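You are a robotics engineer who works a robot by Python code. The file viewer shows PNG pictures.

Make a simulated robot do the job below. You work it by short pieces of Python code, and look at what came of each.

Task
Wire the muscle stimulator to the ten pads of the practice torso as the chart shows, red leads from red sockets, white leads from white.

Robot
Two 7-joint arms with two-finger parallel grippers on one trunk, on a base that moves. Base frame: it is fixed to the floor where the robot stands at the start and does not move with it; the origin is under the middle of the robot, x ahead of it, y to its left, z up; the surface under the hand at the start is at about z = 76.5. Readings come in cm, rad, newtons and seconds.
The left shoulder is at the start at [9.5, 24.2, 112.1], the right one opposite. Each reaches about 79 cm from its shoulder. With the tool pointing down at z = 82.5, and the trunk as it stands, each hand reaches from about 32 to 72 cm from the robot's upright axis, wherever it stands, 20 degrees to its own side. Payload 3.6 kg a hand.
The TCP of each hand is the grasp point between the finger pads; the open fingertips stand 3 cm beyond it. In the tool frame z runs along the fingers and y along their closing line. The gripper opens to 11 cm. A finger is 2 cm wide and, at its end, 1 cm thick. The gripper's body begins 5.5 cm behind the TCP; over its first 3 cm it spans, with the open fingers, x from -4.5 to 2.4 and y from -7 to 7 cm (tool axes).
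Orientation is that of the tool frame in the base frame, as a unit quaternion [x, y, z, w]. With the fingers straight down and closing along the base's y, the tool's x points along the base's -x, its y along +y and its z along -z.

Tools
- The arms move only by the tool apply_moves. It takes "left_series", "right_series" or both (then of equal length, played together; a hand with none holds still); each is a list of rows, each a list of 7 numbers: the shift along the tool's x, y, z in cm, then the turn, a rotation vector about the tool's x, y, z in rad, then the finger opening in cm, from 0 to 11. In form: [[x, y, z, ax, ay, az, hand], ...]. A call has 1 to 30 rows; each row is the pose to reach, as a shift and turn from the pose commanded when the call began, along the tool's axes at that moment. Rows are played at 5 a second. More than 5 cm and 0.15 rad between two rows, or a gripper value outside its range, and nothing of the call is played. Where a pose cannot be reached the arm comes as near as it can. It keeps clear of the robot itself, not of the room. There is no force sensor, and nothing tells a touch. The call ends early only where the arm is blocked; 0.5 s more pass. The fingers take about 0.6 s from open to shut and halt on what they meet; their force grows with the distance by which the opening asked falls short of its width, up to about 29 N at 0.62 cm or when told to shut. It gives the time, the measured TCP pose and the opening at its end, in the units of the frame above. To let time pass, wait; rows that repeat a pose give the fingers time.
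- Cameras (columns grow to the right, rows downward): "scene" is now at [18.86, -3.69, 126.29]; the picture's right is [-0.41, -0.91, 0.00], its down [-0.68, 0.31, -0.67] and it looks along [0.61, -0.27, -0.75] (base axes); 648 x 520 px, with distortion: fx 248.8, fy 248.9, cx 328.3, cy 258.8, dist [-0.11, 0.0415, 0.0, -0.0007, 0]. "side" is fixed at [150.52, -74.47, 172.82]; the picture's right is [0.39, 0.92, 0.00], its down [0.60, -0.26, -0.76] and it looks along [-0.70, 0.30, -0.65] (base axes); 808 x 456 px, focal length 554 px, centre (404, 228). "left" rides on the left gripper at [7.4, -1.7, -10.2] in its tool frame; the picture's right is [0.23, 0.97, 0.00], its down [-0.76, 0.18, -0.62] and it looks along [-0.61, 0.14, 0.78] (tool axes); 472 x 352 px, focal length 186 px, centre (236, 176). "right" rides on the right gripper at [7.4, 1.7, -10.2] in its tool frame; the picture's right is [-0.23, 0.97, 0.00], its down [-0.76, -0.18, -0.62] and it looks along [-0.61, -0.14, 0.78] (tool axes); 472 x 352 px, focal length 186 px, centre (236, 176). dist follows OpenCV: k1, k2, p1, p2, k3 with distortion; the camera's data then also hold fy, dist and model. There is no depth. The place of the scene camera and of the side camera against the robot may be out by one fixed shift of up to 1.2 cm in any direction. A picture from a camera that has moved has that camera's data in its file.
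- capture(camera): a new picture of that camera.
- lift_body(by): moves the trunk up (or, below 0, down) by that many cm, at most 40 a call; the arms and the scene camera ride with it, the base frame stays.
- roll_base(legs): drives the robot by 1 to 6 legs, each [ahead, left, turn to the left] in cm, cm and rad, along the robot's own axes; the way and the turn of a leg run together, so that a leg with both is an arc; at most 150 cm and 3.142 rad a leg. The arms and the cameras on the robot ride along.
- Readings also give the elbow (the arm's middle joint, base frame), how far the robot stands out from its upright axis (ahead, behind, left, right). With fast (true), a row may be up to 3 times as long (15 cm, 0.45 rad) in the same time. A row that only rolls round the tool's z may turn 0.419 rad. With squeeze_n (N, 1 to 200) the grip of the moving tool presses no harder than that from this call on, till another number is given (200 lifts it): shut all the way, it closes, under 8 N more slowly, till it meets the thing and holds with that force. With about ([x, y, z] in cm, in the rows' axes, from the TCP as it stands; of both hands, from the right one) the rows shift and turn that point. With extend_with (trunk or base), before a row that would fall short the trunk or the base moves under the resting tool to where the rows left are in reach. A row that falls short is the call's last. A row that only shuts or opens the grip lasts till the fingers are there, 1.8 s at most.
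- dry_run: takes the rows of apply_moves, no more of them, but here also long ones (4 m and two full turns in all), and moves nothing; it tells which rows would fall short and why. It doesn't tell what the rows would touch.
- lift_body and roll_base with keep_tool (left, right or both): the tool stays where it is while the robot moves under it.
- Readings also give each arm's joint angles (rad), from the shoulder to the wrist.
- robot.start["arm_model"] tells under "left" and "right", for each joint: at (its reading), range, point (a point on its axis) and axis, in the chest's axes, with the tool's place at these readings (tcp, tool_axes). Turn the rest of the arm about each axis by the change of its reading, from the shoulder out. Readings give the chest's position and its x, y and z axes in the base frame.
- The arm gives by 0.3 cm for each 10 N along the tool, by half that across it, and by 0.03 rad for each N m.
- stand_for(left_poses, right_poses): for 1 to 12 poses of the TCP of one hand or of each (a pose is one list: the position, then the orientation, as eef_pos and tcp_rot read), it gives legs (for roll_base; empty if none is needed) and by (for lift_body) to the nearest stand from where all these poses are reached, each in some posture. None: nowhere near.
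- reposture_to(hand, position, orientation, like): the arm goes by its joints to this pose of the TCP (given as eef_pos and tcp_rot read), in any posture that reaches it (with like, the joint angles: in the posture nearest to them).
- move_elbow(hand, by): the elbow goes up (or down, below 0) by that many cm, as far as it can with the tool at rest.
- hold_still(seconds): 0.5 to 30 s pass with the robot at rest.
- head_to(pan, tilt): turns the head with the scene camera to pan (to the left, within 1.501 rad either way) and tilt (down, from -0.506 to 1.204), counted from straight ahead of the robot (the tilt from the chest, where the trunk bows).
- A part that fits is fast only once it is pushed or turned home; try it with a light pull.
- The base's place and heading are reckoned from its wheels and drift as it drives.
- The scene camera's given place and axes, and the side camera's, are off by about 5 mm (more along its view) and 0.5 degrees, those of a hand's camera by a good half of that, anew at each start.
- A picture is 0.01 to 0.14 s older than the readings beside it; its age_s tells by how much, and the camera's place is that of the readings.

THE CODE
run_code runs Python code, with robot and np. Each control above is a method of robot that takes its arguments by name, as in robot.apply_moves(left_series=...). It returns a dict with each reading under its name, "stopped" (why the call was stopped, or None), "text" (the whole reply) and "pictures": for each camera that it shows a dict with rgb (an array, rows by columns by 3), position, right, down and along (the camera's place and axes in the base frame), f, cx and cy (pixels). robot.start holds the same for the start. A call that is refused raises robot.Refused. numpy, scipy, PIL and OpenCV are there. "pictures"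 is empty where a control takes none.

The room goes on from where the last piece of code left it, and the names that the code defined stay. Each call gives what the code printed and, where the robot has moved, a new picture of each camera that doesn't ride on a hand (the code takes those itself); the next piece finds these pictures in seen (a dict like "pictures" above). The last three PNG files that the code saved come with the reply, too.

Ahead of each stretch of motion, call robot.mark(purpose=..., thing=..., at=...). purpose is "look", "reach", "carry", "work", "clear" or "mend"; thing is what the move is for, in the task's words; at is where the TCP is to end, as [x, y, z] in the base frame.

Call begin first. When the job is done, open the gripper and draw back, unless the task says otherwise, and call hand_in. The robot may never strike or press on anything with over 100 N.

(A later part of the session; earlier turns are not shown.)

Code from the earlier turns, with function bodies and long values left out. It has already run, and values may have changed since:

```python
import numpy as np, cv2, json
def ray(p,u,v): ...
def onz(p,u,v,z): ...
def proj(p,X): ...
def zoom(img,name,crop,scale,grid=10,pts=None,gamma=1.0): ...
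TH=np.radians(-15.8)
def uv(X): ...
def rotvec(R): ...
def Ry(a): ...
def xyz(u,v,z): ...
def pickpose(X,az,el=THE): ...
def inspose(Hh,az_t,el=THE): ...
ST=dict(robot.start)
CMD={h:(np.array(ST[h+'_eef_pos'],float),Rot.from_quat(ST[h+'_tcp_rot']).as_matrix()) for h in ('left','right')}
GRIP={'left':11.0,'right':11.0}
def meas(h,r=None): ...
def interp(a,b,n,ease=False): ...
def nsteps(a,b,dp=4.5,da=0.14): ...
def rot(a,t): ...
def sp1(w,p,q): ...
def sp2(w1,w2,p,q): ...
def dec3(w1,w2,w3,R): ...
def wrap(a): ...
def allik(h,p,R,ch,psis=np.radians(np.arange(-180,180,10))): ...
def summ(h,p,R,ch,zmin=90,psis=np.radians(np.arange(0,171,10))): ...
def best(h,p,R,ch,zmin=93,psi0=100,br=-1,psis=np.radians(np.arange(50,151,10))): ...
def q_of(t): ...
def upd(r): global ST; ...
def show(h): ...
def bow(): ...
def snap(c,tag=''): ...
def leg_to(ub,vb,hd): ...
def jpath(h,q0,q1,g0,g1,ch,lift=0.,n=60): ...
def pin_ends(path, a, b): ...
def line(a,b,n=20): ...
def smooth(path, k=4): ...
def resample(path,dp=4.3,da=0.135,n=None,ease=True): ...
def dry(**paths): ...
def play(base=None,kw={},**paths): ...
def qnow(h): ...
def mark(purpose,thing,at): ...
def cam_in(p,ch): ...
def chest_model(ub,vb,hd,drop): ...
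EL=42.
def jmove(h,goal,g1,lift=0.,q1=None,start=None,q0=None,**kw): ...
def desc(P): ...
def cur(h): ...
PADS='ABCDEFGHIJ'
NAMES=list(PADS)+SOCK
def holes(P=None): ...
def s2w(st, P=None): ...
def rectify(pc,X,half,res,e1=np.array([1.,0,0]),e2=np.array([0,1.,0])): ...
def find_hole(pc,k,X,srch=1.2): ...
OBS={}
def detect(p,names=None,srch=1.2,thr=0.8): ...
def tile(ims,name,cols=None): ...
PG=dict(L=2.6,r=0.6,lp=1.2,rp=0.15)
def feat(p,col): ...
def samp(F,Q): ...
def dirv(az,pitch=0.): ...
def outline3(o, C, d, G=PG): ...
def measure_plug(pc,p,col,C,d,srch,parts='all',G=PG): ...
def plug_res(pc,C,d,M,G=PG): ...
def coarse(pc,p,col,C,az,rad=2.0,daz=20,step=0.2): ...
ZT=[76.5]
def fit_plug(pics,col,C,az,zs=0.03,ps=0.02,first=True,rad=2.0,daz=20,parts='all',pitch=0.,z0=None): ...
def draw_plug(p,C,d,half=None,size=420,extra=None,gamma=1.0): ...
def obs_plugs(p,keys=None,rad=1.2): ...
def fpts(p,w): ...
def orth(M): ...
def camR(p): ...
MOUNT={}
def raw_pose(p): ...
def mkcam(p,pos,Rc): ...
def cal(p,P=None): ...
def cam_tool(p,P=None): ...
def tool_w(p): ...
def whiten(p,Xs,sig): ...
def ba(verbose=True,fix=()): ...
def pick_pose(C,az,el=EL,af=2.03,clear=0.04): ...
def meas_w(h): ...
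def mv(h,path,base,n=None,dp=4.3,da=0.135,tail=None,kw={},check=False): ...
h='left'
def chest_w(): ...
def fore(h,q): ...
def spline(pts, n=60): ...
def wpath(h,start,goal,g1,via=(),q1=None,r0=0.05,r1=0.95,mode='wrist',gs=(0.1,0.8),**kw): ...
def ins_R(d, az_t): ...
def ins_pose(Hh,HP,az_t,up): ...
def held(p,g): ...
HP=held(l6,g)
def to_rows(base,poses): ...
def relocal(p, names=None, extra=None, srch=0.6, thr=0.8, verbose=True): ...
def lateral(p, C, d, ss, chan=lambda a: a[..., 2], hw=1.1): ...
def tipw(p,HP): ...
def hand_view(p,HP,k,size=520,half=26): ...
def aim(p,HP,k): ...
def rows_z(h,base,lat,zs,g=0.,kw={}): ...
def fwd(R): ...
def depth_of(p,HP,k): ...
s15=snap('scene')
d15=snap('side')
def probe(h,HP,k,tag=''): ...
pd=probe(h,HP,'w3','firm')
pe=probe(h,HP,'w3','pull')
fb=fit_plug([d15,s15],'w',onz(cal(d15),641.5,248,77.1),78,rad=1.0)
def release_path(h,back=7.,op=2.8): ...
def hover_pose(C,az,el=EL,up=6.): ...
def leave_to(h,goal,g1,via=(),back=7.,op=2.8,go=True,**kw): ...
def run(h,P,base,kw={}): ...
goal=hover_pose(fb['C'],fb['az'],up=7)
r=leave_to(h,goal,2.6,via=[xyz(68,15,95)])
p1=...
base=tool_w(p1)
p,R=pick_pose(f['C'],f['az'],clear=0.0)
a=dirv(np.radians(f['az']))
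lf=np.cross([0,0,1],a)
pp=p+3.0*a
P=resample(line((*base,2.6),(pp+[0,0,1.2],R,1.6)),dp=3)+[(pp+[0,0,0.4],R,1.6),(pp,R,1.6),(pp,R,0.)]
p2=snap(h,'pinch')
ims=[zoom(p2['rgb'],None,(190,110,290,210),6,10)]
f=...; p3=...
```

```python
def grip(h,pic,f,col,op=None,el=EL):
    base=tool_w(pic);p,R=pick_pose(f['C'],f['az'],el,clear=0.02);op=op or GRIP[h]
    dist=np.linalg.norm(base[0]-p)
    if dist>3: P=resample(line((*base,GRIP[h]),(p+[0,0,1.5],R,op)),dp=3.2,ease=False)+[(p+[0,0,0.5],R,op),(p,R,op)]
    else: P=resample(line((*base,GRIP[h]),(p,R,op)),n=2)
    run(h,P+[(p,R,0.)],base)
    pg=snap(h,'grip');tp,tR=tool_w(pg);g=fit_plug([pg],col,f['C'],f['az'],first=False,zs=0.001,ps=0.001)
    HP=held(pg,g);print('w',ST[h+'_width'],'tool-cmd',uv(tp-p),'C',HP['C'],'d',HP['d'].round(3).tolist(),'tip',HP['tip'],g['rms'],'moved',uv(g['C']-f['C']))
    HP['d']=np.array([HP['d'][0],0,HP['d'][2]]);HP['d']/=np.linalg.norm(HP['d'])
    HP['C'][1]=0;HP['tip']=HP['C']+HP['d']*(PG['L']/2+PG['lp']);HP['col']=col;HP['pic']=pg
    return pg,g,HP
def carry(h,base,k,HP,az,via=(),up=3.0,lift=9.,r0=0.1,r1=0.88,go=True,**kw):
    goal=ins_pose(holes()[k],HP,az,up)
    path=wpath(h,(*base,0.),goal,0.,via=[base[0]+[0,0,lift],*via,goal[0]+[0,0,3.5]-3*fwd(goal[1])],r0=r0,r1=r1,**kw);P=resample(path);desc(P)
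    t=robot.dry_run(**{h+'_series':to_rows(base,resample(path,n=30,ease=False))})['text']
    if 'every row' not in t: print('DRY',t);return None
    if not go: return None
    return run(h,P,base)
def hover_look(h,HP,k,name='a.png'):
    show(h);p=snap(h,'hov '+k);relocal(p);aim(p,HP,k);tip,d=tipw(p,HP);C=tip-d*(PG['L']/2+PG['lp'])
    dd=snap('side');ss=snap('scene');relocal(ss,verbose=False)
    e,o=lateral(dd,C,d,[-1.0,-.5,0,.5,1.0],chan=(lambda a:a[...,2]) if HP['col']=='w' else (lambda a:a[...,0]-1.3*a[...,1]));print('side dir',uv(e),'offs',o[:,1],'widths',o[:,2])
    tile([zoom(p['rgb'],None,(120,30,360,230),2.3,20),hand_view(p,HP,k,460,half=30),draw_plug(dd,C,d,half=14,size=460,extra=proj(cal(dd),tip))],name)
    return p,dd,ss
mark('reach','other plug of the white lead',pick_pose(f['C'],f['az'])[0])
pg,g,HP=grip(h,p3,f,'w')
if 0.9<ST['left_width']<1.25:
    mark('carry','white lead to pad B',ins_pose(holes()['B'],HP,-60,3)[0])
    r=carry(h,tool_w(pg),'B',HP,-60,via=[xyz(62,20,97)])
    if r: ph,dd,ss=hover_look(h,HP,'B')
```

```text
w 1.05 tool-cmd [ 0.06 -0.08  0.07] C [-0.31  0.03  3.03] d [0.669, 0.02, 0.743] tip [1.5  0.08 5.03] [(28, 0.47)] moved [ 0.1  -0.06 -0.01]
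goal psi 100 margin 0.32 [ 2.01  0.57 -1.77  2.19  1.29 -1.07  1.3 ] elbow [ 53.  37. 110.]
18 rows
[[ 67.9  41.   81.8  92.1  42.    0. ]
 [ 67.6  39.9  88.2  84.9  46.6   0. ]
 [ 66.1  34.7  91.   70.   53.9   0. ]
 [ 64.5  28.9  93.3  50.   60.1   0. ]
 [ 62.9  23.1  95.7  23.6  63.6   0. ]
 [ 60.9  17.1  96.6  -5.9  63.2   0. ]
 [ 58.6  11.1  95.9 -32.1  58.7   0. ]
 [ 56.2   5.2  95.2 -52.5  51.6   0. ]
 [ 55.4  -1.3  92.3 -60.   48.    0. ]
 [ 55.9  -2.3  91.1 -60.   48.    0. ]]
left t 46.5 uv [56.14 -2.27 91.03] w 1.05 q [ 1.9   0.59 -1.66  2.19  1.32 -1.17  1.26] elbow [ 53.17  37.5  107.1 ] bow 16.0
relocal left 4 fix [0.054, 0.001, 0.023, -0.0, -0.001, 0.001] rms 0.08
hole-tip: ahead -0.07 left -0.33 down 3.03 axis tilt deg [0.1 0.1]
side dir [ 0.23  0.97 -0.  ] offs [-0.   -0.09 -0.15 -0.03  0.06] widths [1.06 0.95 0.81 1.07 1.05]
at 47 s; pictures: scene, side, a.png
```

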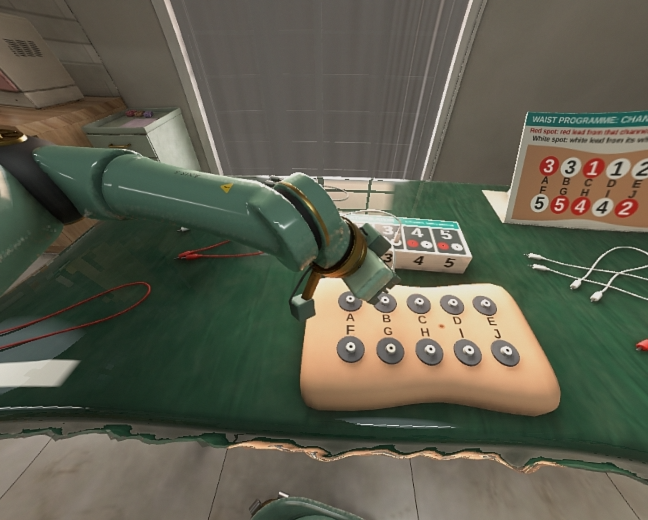

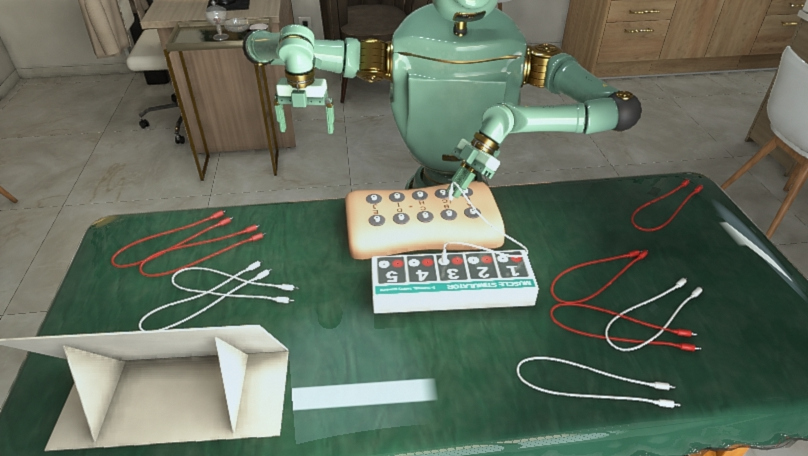

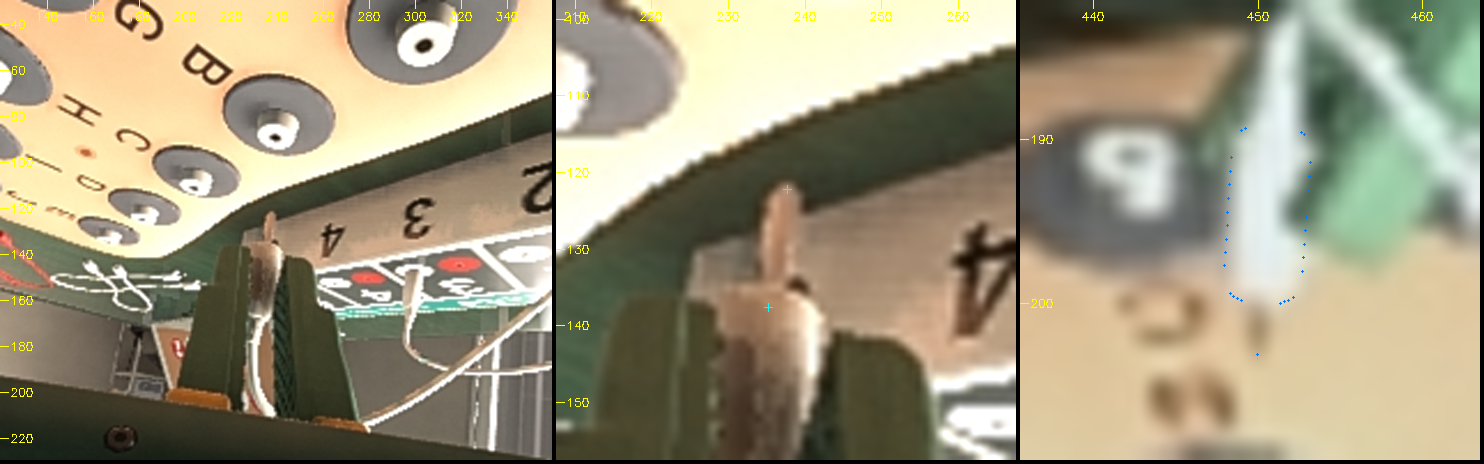

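```python
HOME=1.40
def probe(h,HP,k,tag='',q=False):
    p=snap(h,tag);relocal(p,verbose=False);tp,tR=tool_w(p);tip,d=tipw(p,HP);f=fwd(tR);e=holes()[k]-tip
    n=[kk for i,kk in OBS if i==p['id']]
    print('%-6s t %.1f depth %.2f cmd-depth %.2f ahead %.2f left %.2f tilt %.2f %.2f'%(tag,ST['time'],e[2],e[2]+tp[2]-CMD[h][0][2],e@f,e@np.cross([0,0,1],f),np.degrees(d@f),np.degrees(d@np.cross([0,0,1],f))),n)
    p['depth']=e[2];p['err']=e;p['n']=n
    return p
def descend(h,ph,HP,k,az,up=0.3):
    base=tool_w(ph);goal=ins_pose(holes()[k],HP,az,up);mid=(goal[0]+[0,0,0.9],goal[1])
    run(h,resample(line((*base,0.),(*mid,0.)),n=2)+[(goal[0]+[0,0,0.3],goal[1],0.),(*goal,0.)],base)
    return probe(h,HP,k,'above')
def press(h,pa,HP,k,cd=2.1,bias=0.0):
    b=tool_w(pa);e=pa['err'];lat=np.array([e[0],e[1],0])+bias*fwd(b[1]);z0=-e[2]
    zs=([0.0] if np.linalg.norm(lat)>0.08 else [])+[z0*0.6,z0+0.3,z0+0.75,z0+1.25,z0+1.7,z0+cd]
    rows_z(h,b,lat,zs);return probe(h,HP,k,'press')
def pull(h,pp,HP,k,by=0.25):
    up=tool_w(pp)[0][2]-CMD[h][0][2]
    rows_z(h,CMD[h],np.zeros(3),[-up*0.6,-up-by]);return probe(h,HP,k,'pull')
def insert(h,ph,HP,k,az,thing,bias=0.0):
    pa=descend(h,ph,HP,k,az);ims=[pa]
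    if k in pa['n'] and np.linalg.norm(pa['err'][:2])<0.35 and pa['depth']<-0.05:
        mark('work',thing,tool_w(pa)[0]-[0,0,1.7])
        pp=press(h,pa,HP,k,bias=bias);ims.append(pp)
        if pp['depth']>1.25: ims.append(pull(h,pp,HP,k))
    tile([hand_view(p,HP,k,400,half=22) for p in ims],'a.png');return ims
res_=insert(h,ph,HP,'B',-60,'white plug into pad B')
```

```text
above  t 47.8 depth -0.38 cmd-depth -0.30 ahead 0.02 left 0.10 tilt -0.05 -0.04 ['r3', 'r4']
at 48 s; pictures: scene, side, a.png
```

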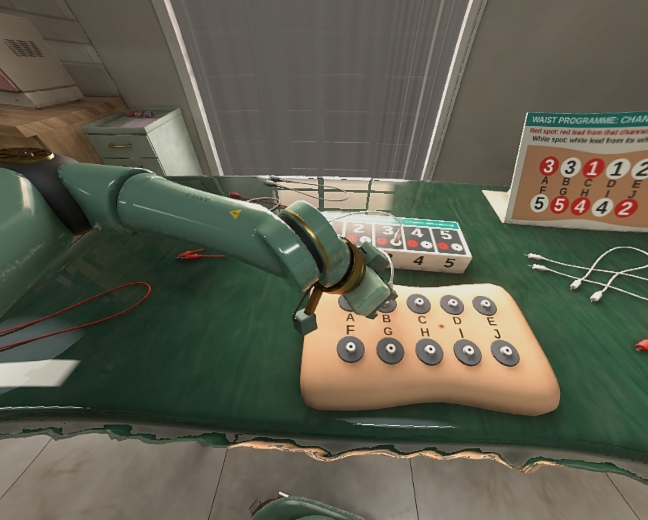

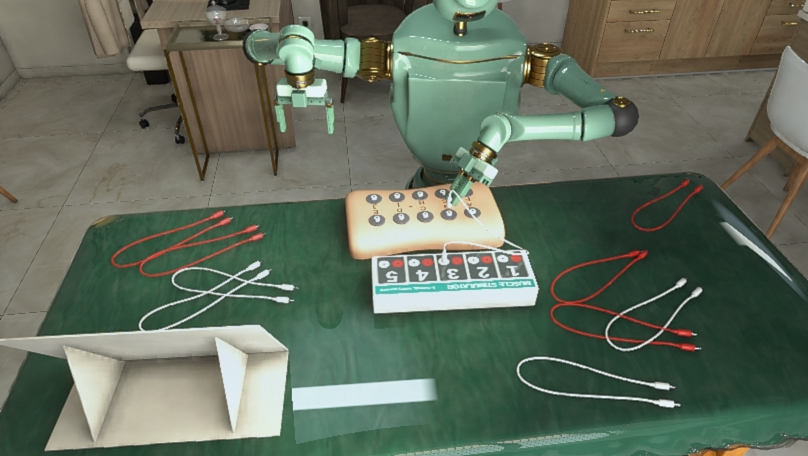

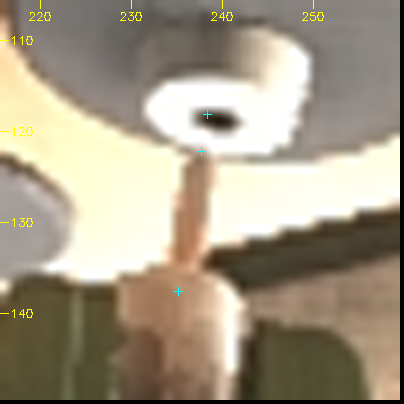

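```python
def dark_spot(pc,X,srch=0.45):
    dist=np.linalg.norm(X-pc['position']);q=proj(pc,X);H,W=pc['rgb'].shape[:2]
    if (X-pc['position'])@pc['along']<3 or not(10<q[0]<W-10 and 10<q[1]<H-10): return None
    an=np.linspace(0,2*np.pi,16,endpoint=False);circ=np.stack([np.cos(an),np.sin(an),0*an],1)
    ring=proj(pc,X+0.48*circ)-q;core=proj(pc,X+0.1*circ[::4])-q
    if np.linalg.norm(ring,axis=1).min()<1.1: return None
    F=pc['rgb'][...,0].astype(np.float32);rad=srch*pc['f']/dist;g=np.arange(-rad,rad+.01,0.25);A,B_=np.meshgrid(g,g);O=q+np.stack([A.ravel(),B_.ravel()],1)
    rv=np.stack([samp(F,O+r) for r in ring]);sc_=np.percentile(rv,15,axis=0)-np.mean([samp(F,O+c) for c in core],0)
    j=int(np.argmax(sc_))
    if sc_[j]<45 or np.median(rv[:,j])<150: return None
    o,d=ray(pc,*O[j]);Y=o+d*(X[2]-o[2])/d[2]
    for _ in range(2):
        g2=np.arange(-0.42,0.421,0.02);A,B_=np.meshgrid(g2,g2);m=np.hypot(A,B_)<0.42;Pts=Y+np.stack([A[m],B_[m],0*A[m]],1)
        v=samp(F,proj(pc,Pts));top=np.median(rv[:,j]);w=np.clip(top-0.35*(top-v.min())-v,0,None);Y=(w@Pts)/w.sum()
    return proj(pc,Y)
def detect(p,names=None,srch=1.2,thr=0.8):
    pc=cal(p);Hh=holes();n=0
    for k in names or NAMES:
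        OBS.pop((p['id'],k),None)
        if k in FILLED or k in p.get('skip',()): continue
        if p['cam'] in MOUNT and np.linalg.norm(Hh[k]-pc['position'])<28 and k in PADS:
            q=dark_spot(pc,Hh[k],min(srch,0.5))
            if q is not None: OBS[(p['id'],k)]=q;n+=1
            continue
        f=find_hole(pc,k,Hh[k],srch)
        if f is None or f['score']<thr: continue
        if k in PADS:
            if f['depth']<25: continue
            OBS[(p['id'],k)]=f['dark']
        else: OBS[(p['id'],k)]=f['ring']
        n+=1
    return n
FILLED={'w3'}
def probe(h,HP,k,tag='',pic=None):
    p=pic or snap(h,tag)
    if tag in('press','pull'): p['skip']=[k]
    relocal(p,verbose=False);tp,tR=tool_w(p);tip,d=tipw(p,HP);f=fwd(tR);e=holes()[k]-tip
    n=[kk for i,kk in OBS if i==p['id']];rs=proj(cal(p),holes()[k])-OBS[(p['id'],k)] if k in n else ''
    print('%-6s t %.1f depth %.2f cmd-depth %.2f ahead %.2f left %.2f tilt %.2f %.2f'%(tag,ST['time'],e[2],e[2]+tp[2]-CMD[h][0][2],e@f,e@np.cross([0,0,1],f),np.degrees(d@f),np.degrees(d@np.cross([0,0,1],f))),n,rs)
    p['depth']=e[2];p['err']=e;p['n']=n
    return p
relocal(ph);aim(ph,HP,'B')
pa=probe(h,HP,'B','above',res_[0]);print(pa['fix'])
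tile([zoom(pa['rgb'],None,(130,40,400,170),4,20,pts=np.array([OBS[(pa['id'],k)] for k in pa['n']]))],'a.png')
```

```text
relocal left 11 fix [0.02, -0.014, 0.007, 0.0, -0.002, 0.002] rms 0.08
hole-tip: ahead -0.08 left -0.32 down 3.02 axis tilt deg [0.1 0.1]
above  t 47.8 depth -0.34 cmd-depth -0.30 ahead -0.01 left 0.10 tilt -0.02 0.06 ['A', 'B', 'C', 'G', 'H', 'I', 'r3', 'r4'] [-0.08 -0.  ]
[-0.03 -0.04 -0.09  0.   -0.    0.  ]
at 48 s; pictures: a.png
```

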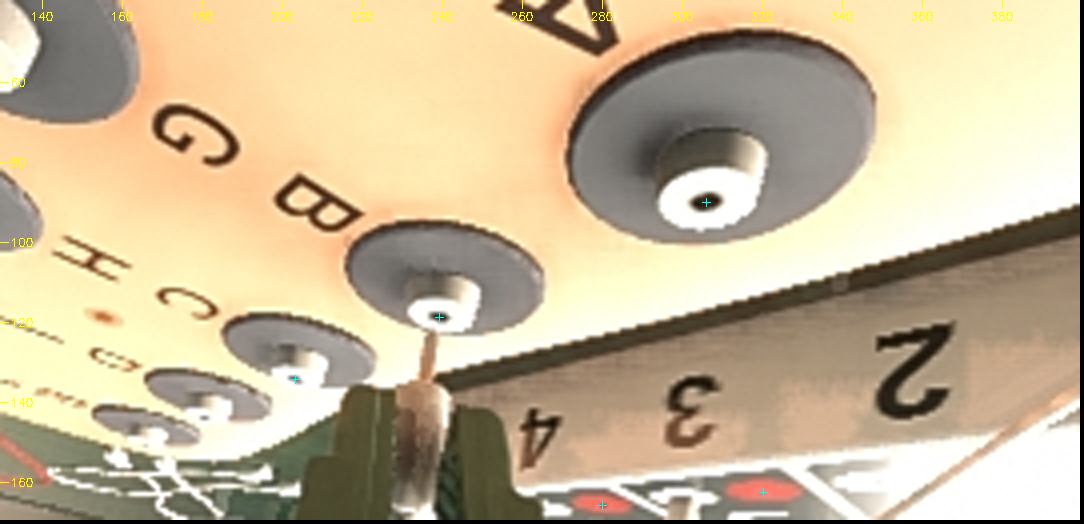

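```python
k='B';mark('work','white plug into pad B',tool_w(pa)[0]-[0,0,1.7])
pp=press(h,pa,HP,k);ims=[pa,pp]
if pp['depth']>1.25: ims.append(pull(h,pp,HP,k))
tile([hand_view(p,HP,k,400,half=22) for p in ims],'a.png')
```

```text
press  t 49.5 depth 1.42 cmd-depth 2.07 ahead -0.05 left 0.01 tilt 0.76 0.41 ['A', 'G', 'H', 'r3', 'r4'] 
pull   t 50.2 depth 1.42 cmd-depth 1.21 ahead -0.03 left 0.01 tilt -0.17 0.25 ['A', 'C', 'G', 'H', 'I', 'r3', 'r4']
at 50 s; pictures: scene, side, a.png
```

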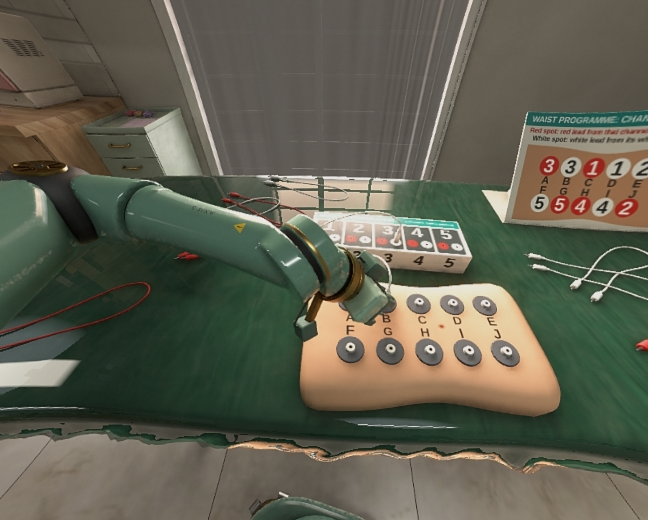

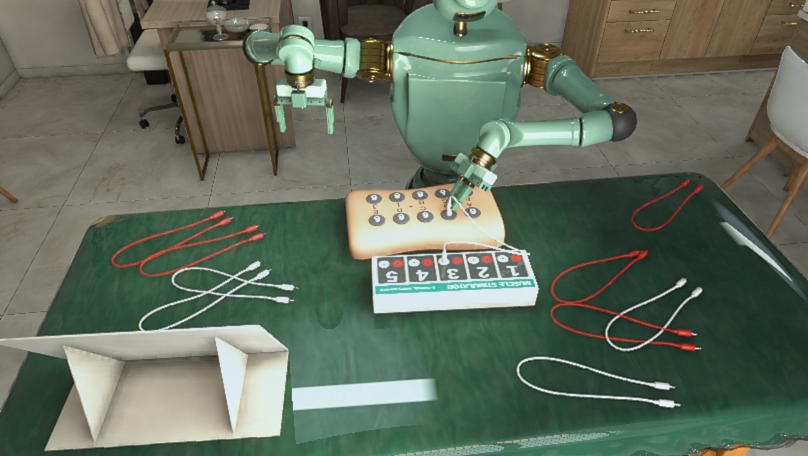

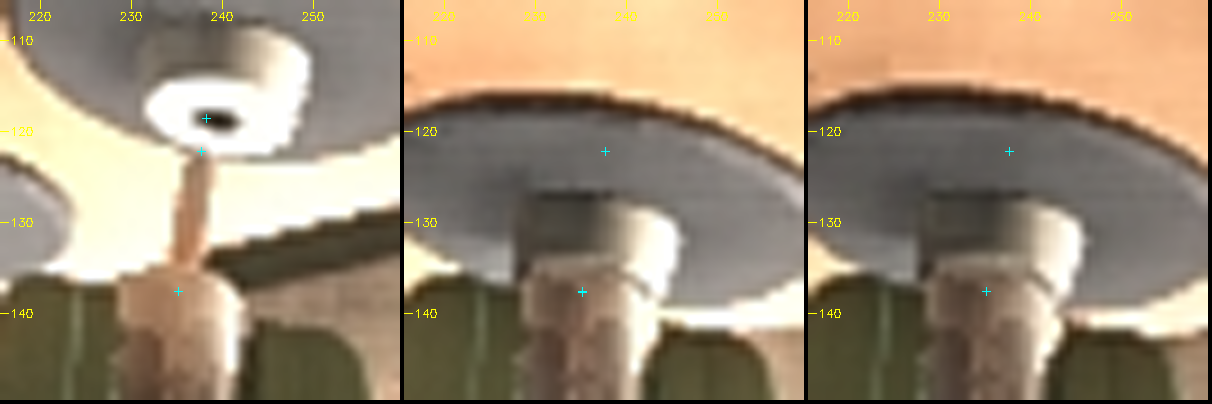

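```python
FILLED|={'B'}
fa=fit_plug([p1],'r',onz(cal(p1),234.7,195,77.1),82,rad=0.5);fb=fit_plug([p1],'r',onz(cal(p1),242,178,77.1),103,rad=0.5)
print(uv(fa['C']),fa['az'],fa['rms'],uv(fb['C']),fb['az'],fb['rms'])
goal=hover_pose(fa['C'],fa['az'],up=5)
mark('reach','red lead',pick_pose(fa['C'],fa['az'])[0])
r=leave_to(h,goal,1.8,via=[xyz(58,18,97)])
def plug_look(h,col,C,az,rad=0.8,daz=20,name='a.png',half=45):
    show(h);p=snap(h,'hover');f=fit_plug([p],col,C,az,rad=rad,daz=daz);print('plug',uv(f['C']),round(f['az'],1),f['rms'])
    tile([draw_plug(p,f['C'],f['d'],half=half,size=520),zoom(p['rgb'],None,(60,10,410,240),2.25,20)],name);return p,f
if r: p1,f=plug_look(h,'r',fa['C'],fa['az'],0.5)
```

```text
[71.77 40.61 77.11] 87.56140822972996 [(35, 0.38)] [72.33 42.84 77.1 ] 108.53497361277701 [(32, 0.43)]
goal psi 110 margin 0.41 [ 1.9   0.67 -1.99  1.19  2.2  -2.45  0.29] elbow [ 52.  40. 106.]
17 rows
[[ 55.   -0.8  88.5 -59.8  48.1   2.8]
 [ 54.2   4.2  92.5 -49.   53.    2.8]
 [ 55.6   9.5  94.3 -25.7  60.    2.8]
 [ 57.2  15.   96.    4.   63.8   2.6]
 [ 59.5  20.2  95.6  35.9  63.    2.4]
 [ 62.8  24.9  92.7  62.7  58.4   2.1]
 [ 66.1  29.8  89.8  82.9  51.8   1.9]
 [ 69.6  34.8  86.7  98.3  44.7   1.8]
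 [ 72.2  38.6  84.3 103.4  42.    1.8]
 [ 72.2  38.6  84.3 103.4  42.    1.8]]
left off by [0.25 0.17 0.32] rot [0.001, -0.01, -0.007]
left t 54.3 uv [71.99 38.48 83.98] w 1.84 q [ 1.98  0.62 -2.17  1.18  2.23 -2.29  0.21] elbow [ 52.76  38.78 108.29] bow 15.9
plug [71.8  40.59 77.11] 87.3 [(35, 0.36)]
at 54 s; pictures: scene, side, a.png
```

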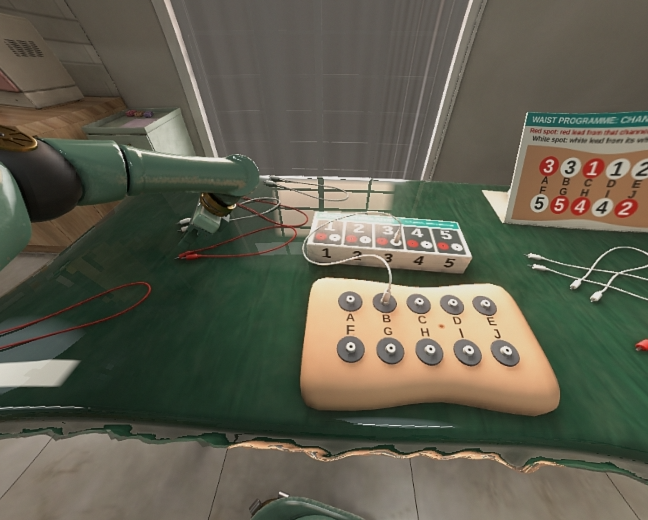

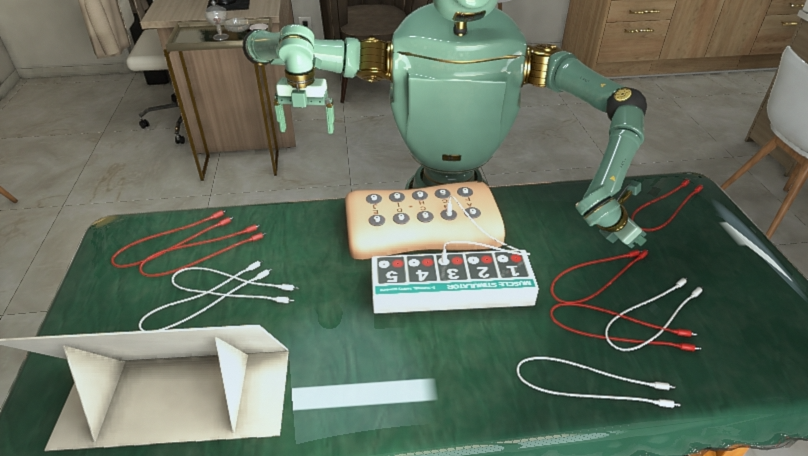

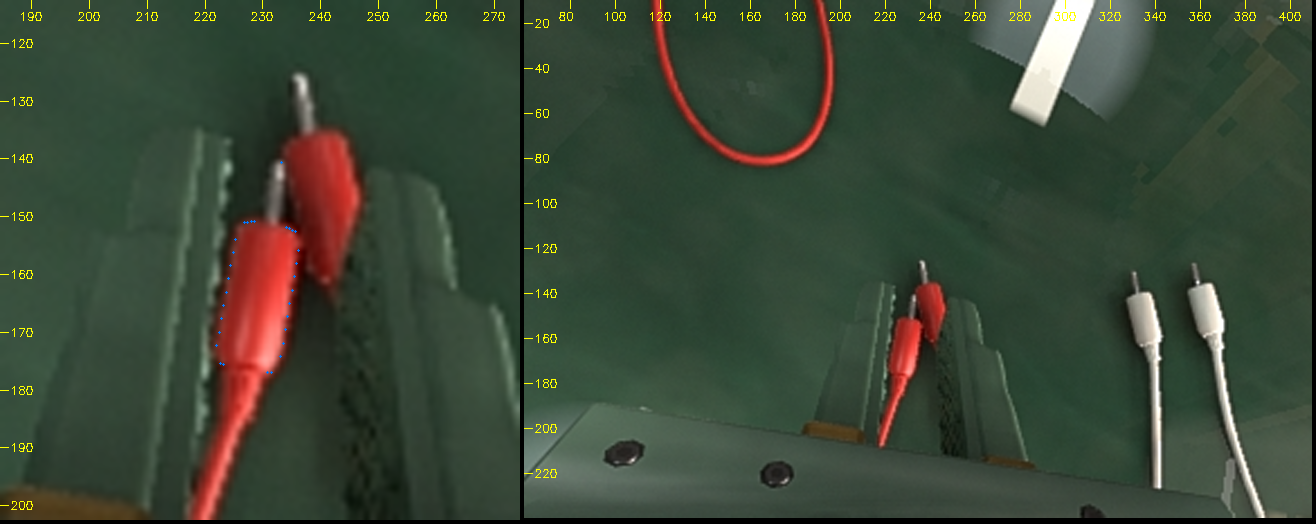

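```python
base=tool_w(p1);p,R=pick_pose(f['C'],f['az'],clear=0.05);a=dirv(np.radians(f['az']));q=p-1.3*a
run(h,resample(line((*base,1.8),(q+[0,0,1.2],R,1.7)),dp=3,ease=False)+[(q+[0,0,0.3],R,1.7),(q,R,1.7),(q+0.4*a,R,2.6),(q+0.9*a,R,2.6),(p,R,2.6)],base)
p2=snap(h,'between');f=fit_plug([p2],'r',f['C'],f['az'],rad=0.4,daz=10);print(uv(f['C']),f['az'],f['rms'],'tool-cmd',uv(tool_w(p2)[0]-CMD[h][0]))
tile([draw_plug(p2,f['C'],f['d'],half=45,size=520)],'a.png')
```

```text
[71.75 40.58 77.11] 86.39358662289287 [(33, 0.27)] tool-cmd [0.09 0.14 0.16]
at 56 s; pictures: scene, side, a.png
```

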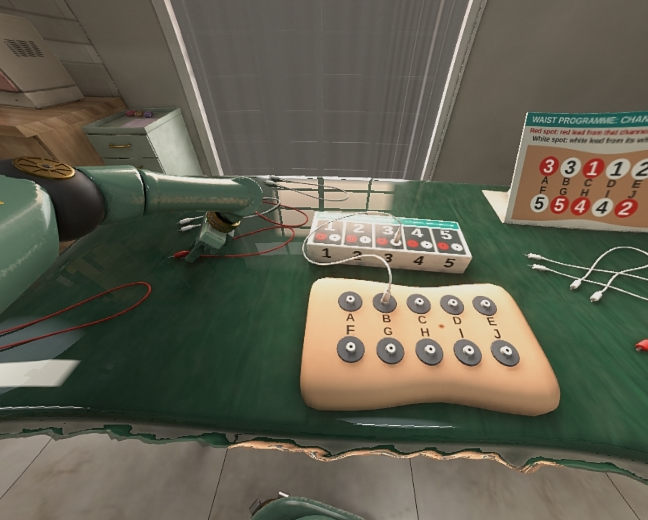

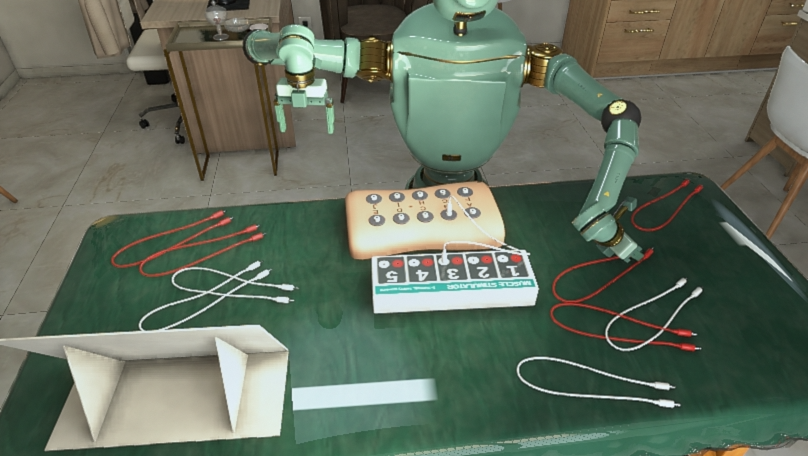

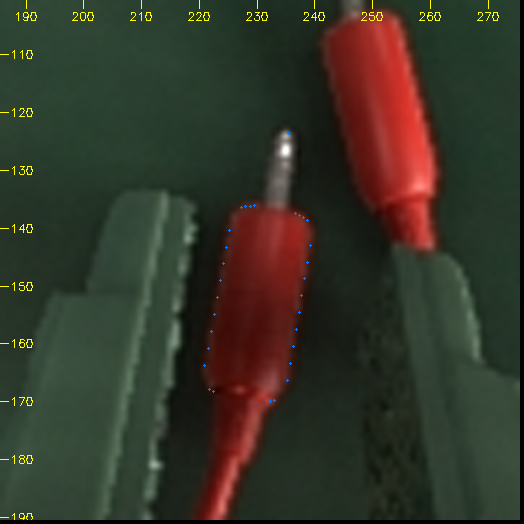

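```python
def carry(h,base,k,HP,az,via=(),up=3.0,lift=9.,r0=0.1,r1=0.85,go=True,pre=None,**kw):
    goal=ins_pose(holes()[k],HP,az,up)
    pre=[goal[0]+[0,0,3.5]-3*fwd(goal[1])] if pre is None else [goal[0]+xyz(*v) for v in pre]
    path=wpath(h,(*base,0.),goal,0.,via=[base[0]+[0,0,lift],*via,*pre],r0=r0,r1=r1,**kw);P=resample(path);desc(P)
    t=robot.dry_run(**{h+'_series':to_rows(base,resample(path,n=30,ease=False))})['text']
    if 'every row' not in t: print('DRY',t);return None
    if not go: return None
    return run(h,P,base)
def desc(P):
    if VERB[0]: print(np.array([np.r_[uv(p),np.degrees(np.arctan2(R[1,2],R[0,2])-TH),np.degrees(np.arcsin(-R[2,2])),g] for p,R,g in P[::max(1,len(P)//7)]+[P[-1]]]).round(1))
VERB=[False]
pg,g,HP=grip(h,p2,f,'r')
if 0.9<ST['left_width']<1.25:
    mark('carry','red lead to the red socket of channel 3',ins_pose(holes()['r3'],HP,-45,3)[0])
    r=carry(h,tool_w(pg),'r3',HP,-45,via=[xyz(68,15,99)],pre=[(-5,3,6),(-3.5,1,1)],up=2.5,r1=0.8)
    if r: ph,dd,ss=hover_look(h,HP,'r3')
```

```text
w 1.04 tool-cmd [-0.02 -0.02  0.11] C [-0.34  0.02  3.05] d [0.67, 0.002, 0.742] tip [1.47 0.02 5.05] [(23, 0.3)] moved [ 0.01  0.   -0.01]
goal psi 100 margin 0.79 [ 1.93  0.42 -1.77  1.58  1.39 -0.96  1.05] elbow [ 54.  32. 108.]
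left t 62.1 uv [72.45 -4.04 89.54] w 1.04 q [ 1.86  0.43 -1.67  1.58  1.38 -1.04  1.03] elbow [ 54.36  32.42 106.62] bow 15.9
relocal left 8 fix [-0.011, 0.053, -0.03, 0.001, 0.0, 0.001] rms 0.23
hole-tip: ahead -0.03 left -0.07 down 2.43 axis tilt deg [-0.3 -0. ]
side dir [0.26 0.97 0.  ] offs [0.13 0.09 0.07 0.06 0.05] widths [0.94 1.17 1.15 1.05 0.93]
at 62 s; pictures: scene, side, a.png
```

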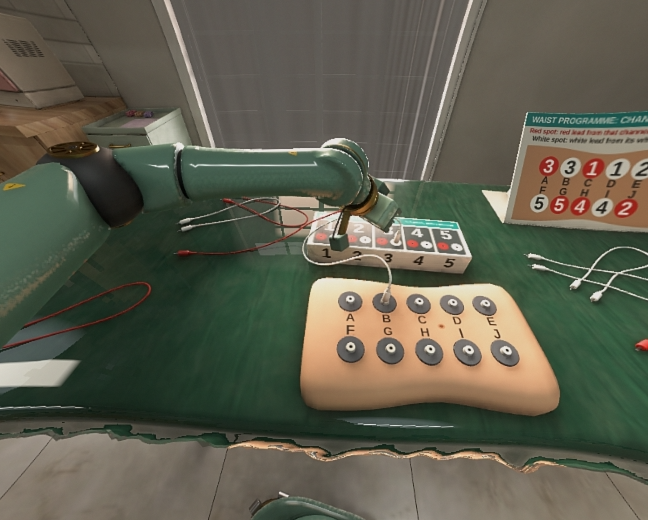

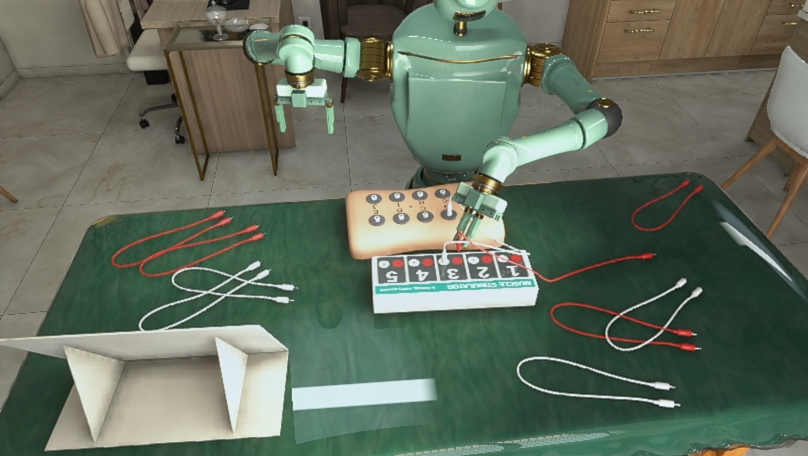

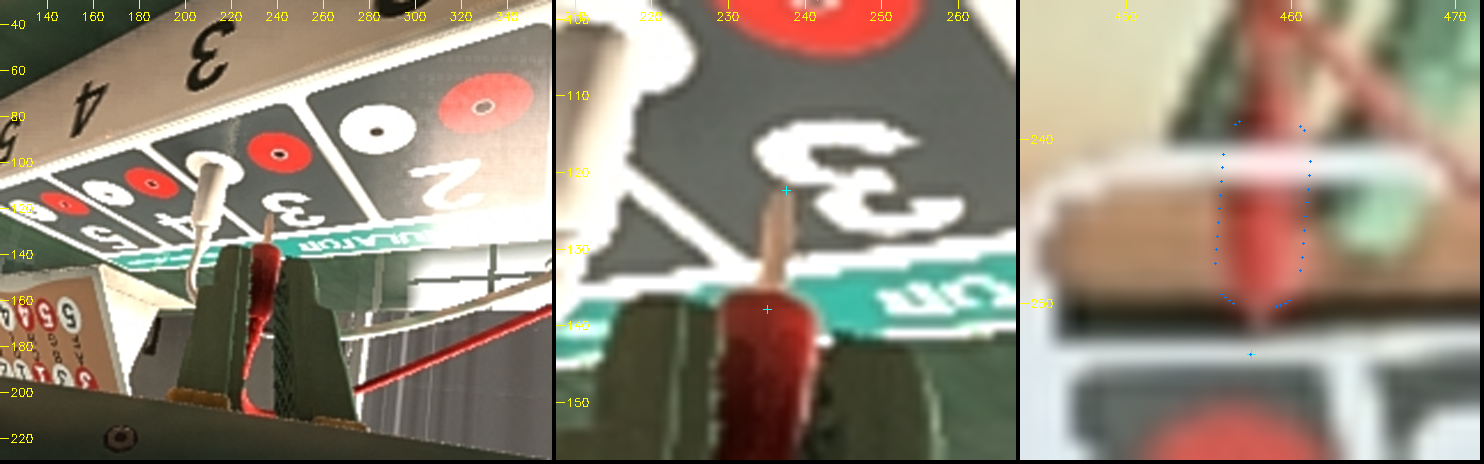

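```python
HP['tip'][1]=-0.05
res_=insert(h,ph,HP,'r3',-45,'red plug into the red socket of channel 3')
```

```text
above  t 63.4 depth -0.18 cmd-depth -0.29 ahead -0.14 left -0.06 tilt -0.36 -0.03 ['w1', 'w2', 'r3', 'r4', 'w4', 'r5', 'w5'] [-0.35  0.02]
press  t 65.0 depth 1.39 cmd-depth 2.06 ahead 0.01 left 0.04 tilt 0.68 0.04 ['w2'] 
pull   t 65.6 depth 1.40 cmd-depth 1.18 ahead 0.02 left 0.04 tilt -0.14 -0.06 ['w2', 'r4']
at 66 s; pictures: scene, side, a.png
```

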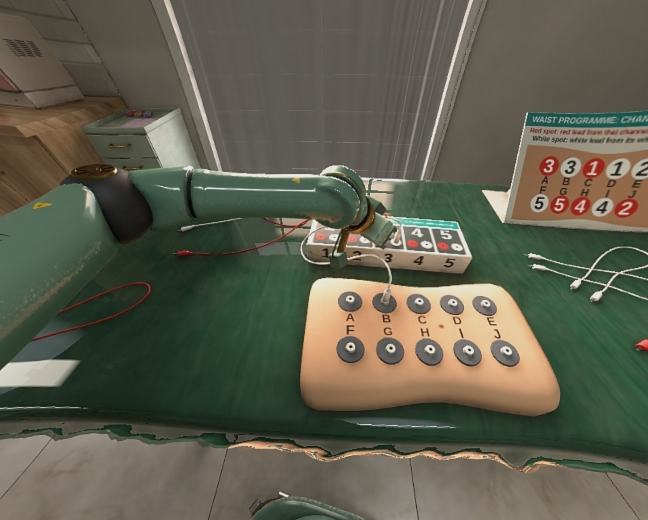

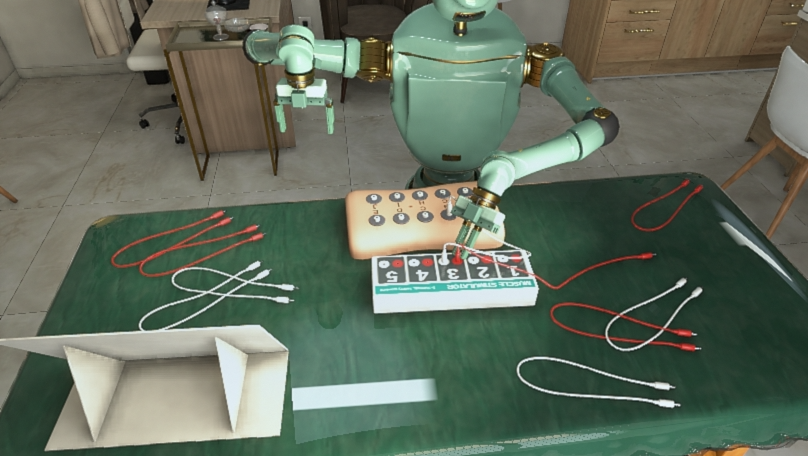

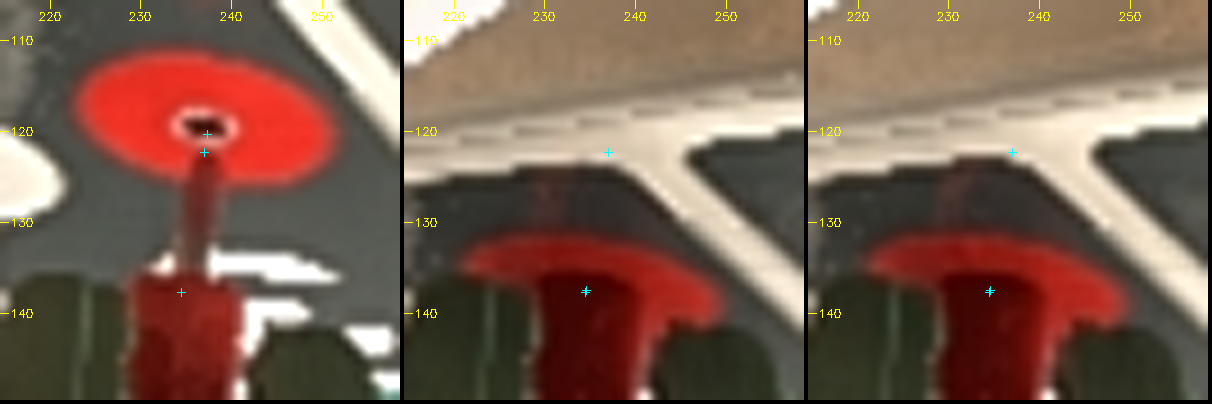

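```python
FILLED|={'r3'}
def locate(col,uvs,az,rad=1.5,daz=40):
    dd=snap('side');f=fit_plug([dd],col,onz(cal(dd),*uvs,77.1),az,rad=rad,daz=daz,zs=0.001,ps=0.001);print('side plug',uv(f['C']),round(f['az'],1),f['rms']);return f
fb=locate('r',(648,256),85)
mark('reach','other plug of the red lead',pick_pose(fb['C'],fb['az'])[0])
r=leave_to(h,hover_pose(fb['C'],fb['az'],up=5),2.8,via=[xyz(67,16,97)],op=2.2)
if r: p1,f=plug_look(h,'r',fb['C'],fb['az'],0.8)
```

```text
side plug [72.9  43.42 77.1 ] 79.6 [(33, 0.17)]
goal psi 110 margin 0.55 [ 1.91  0.75 -2.    1.27  2.   -2.31  0.08] elbow [ 51.  42. 107.]
left t 69.8 uv [73.13 41.34 83.94] w 2.74 q [ 1.97  0.72 -2.12  1.26  2.02 -2.21  0.04] elbow [ 51.72  41.92 107.75] bow 16.0
plug [73.02 43.32 77.11] 78.9 [(35, 0.27)]
at 70 s; pictures: scene, side, a.png
```

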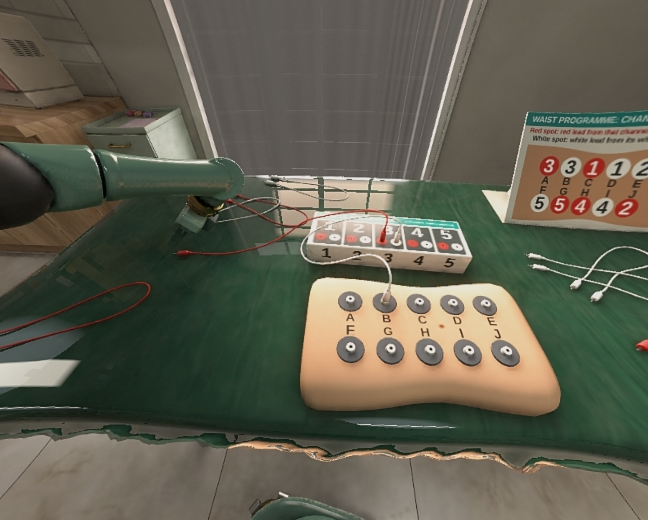

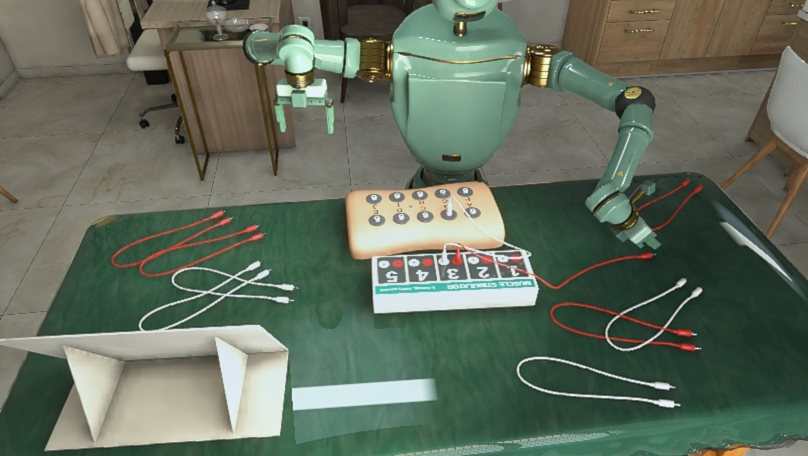

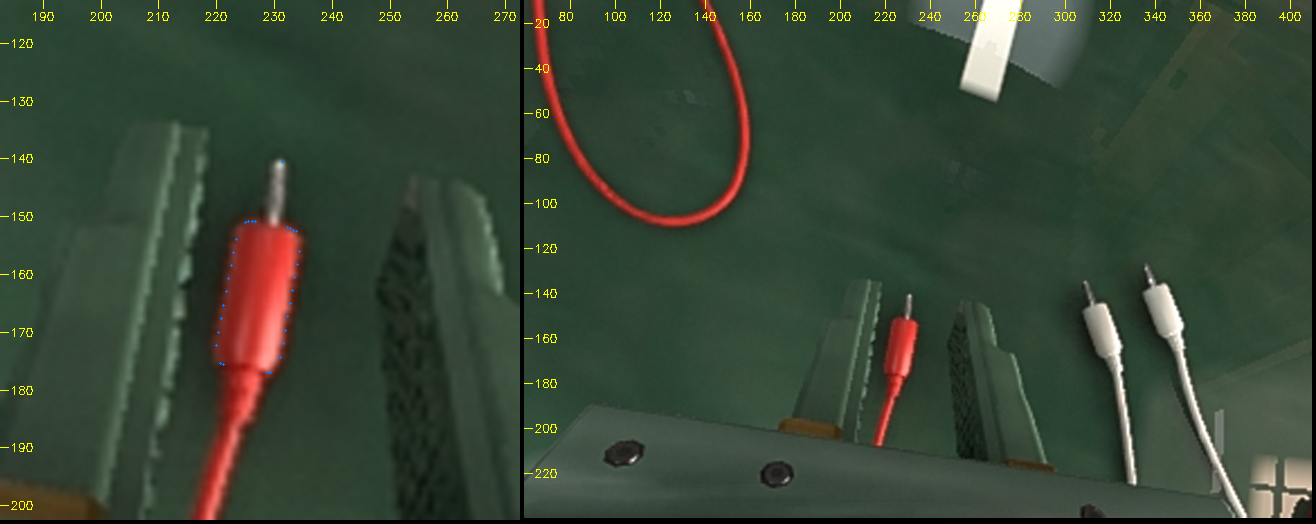

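```python
def take_and_carry(h,pic,f,col,k,az,thing,el=EL,**kw):
    global pg,g,HP,ph,dd,ss
    pg,g,HP=grip(h,pic,f,col,el=el);HP['tip'][1]=TIPY[h]
    if not 0.9<ST[h+'_width']<1.25:
        tile([draw_plug(pg,g['C'],g['d'],half=45,size=520)],'a.png');return False
    mark('carry',thing,ins_pose(holes()[k],HP,az,3)[0])
    r=carry(h,tool_w(pg),k,HP,az,**kw)
    if r: ph,dd,ss=hover_look(h,HP,k)
    return bool(r)
TIPY={'left':-0.02,'right':0.0}
take_and_carry(h,p1,f,'r','A',-68,'red lead to pad A',via=[xyz(61,24,97)],up=2.5)
```

```text
w 1.05 tool-cmd [-0.16  0.14  0.13] C [-0.37  0.04  3.05] d [0.667, 0.012, 0.745] tip [1.43 0.08 5.06] [(24, 0.35)] moved [-0.09  0.15 -0.01]
goal psi 100 margin 0.24 [ 2.04  0.83 -1.84  2.27  1.39 -0.88  0.89] elbow [ 50.  44. 110.]
left off by [-0.14  0.23 -0.31] rot [0.005, -0.004, -0.002]
left t 75.3 uv [56.28  3.87 90.85] w 1.04 q [ 1.94  0.84 -1.72  2.27  1.44 -0.96  0.86] elbow [ 49.88  44.91 107.92] bow 16.0
relocal left 6 fix [-0.039, 0.108, 0.01, 0.0, -0.001, 0.0] rms 0.1
hole-tip: ahead -0.10 left -0.05 down 2.81 axis tilt deg [ 0.2 -0.2]
side dir [ 0.29  0.96 -0.01] offs [0.09 0.08 0.09 0.1  0.04] widths [1.21 1.26 1.31 1.24 1.01]
at 75 s; pictures: scene, side, a.png
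```

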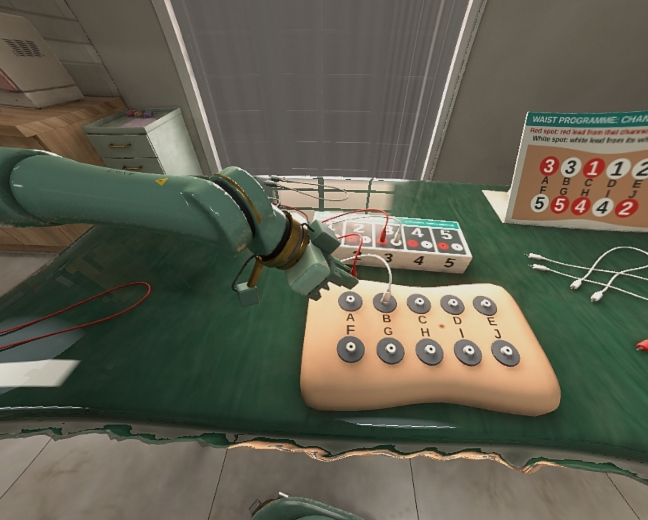

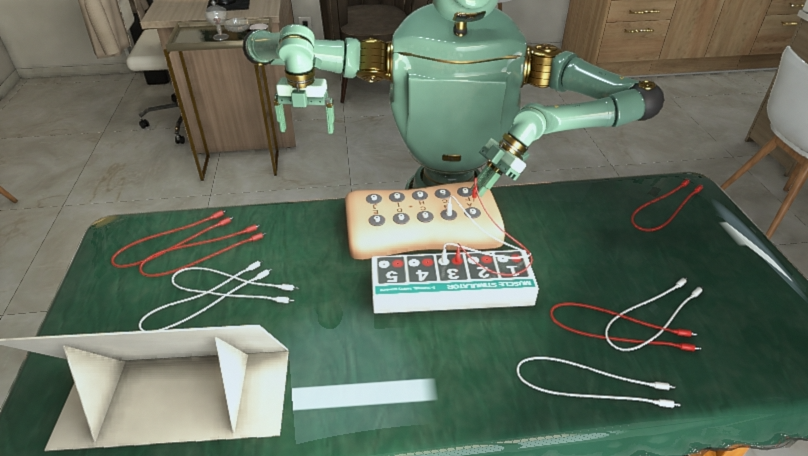

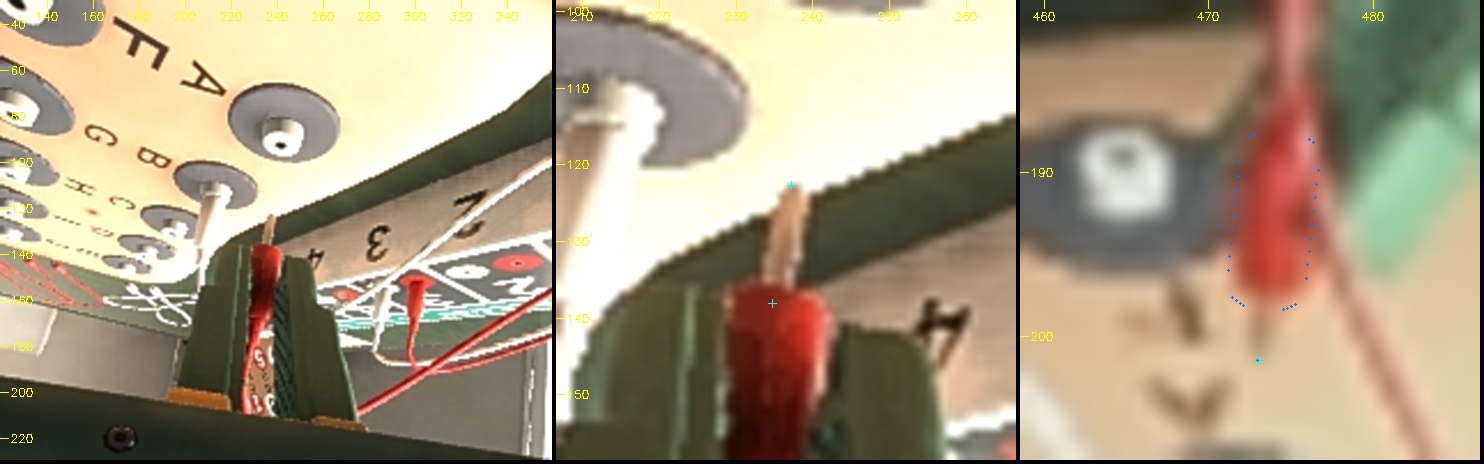

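```python
HP['tip'][1]=0.03
res_=insert(h,ph,HP,'A',-68,'red plug into pad A')
```

```text
above  t 76.3 depth -0.19 cmd-depth -0.31 ahead 0.04 left -0.11 tilt 0.15 -0.17 ['A', 'F', 'G', 'H', 'r2', 'w2'] [-0.26 -0.26]
press  t 78.1 depth 1.45 cmd-depth 2.07 ahead -0.10 left -0.02 tilt 0.81 0.34 ['F', 'G', 'r2', 'w2'] 
pull   t 78.8 depth 1.42 cmd-depth 1.25 ahead -0.03 left -0.04 tilt -0.36 -0.01 ['F', 'G', 'r2', 'w2']
at 79 s; pictures: scene, side, a.png
```

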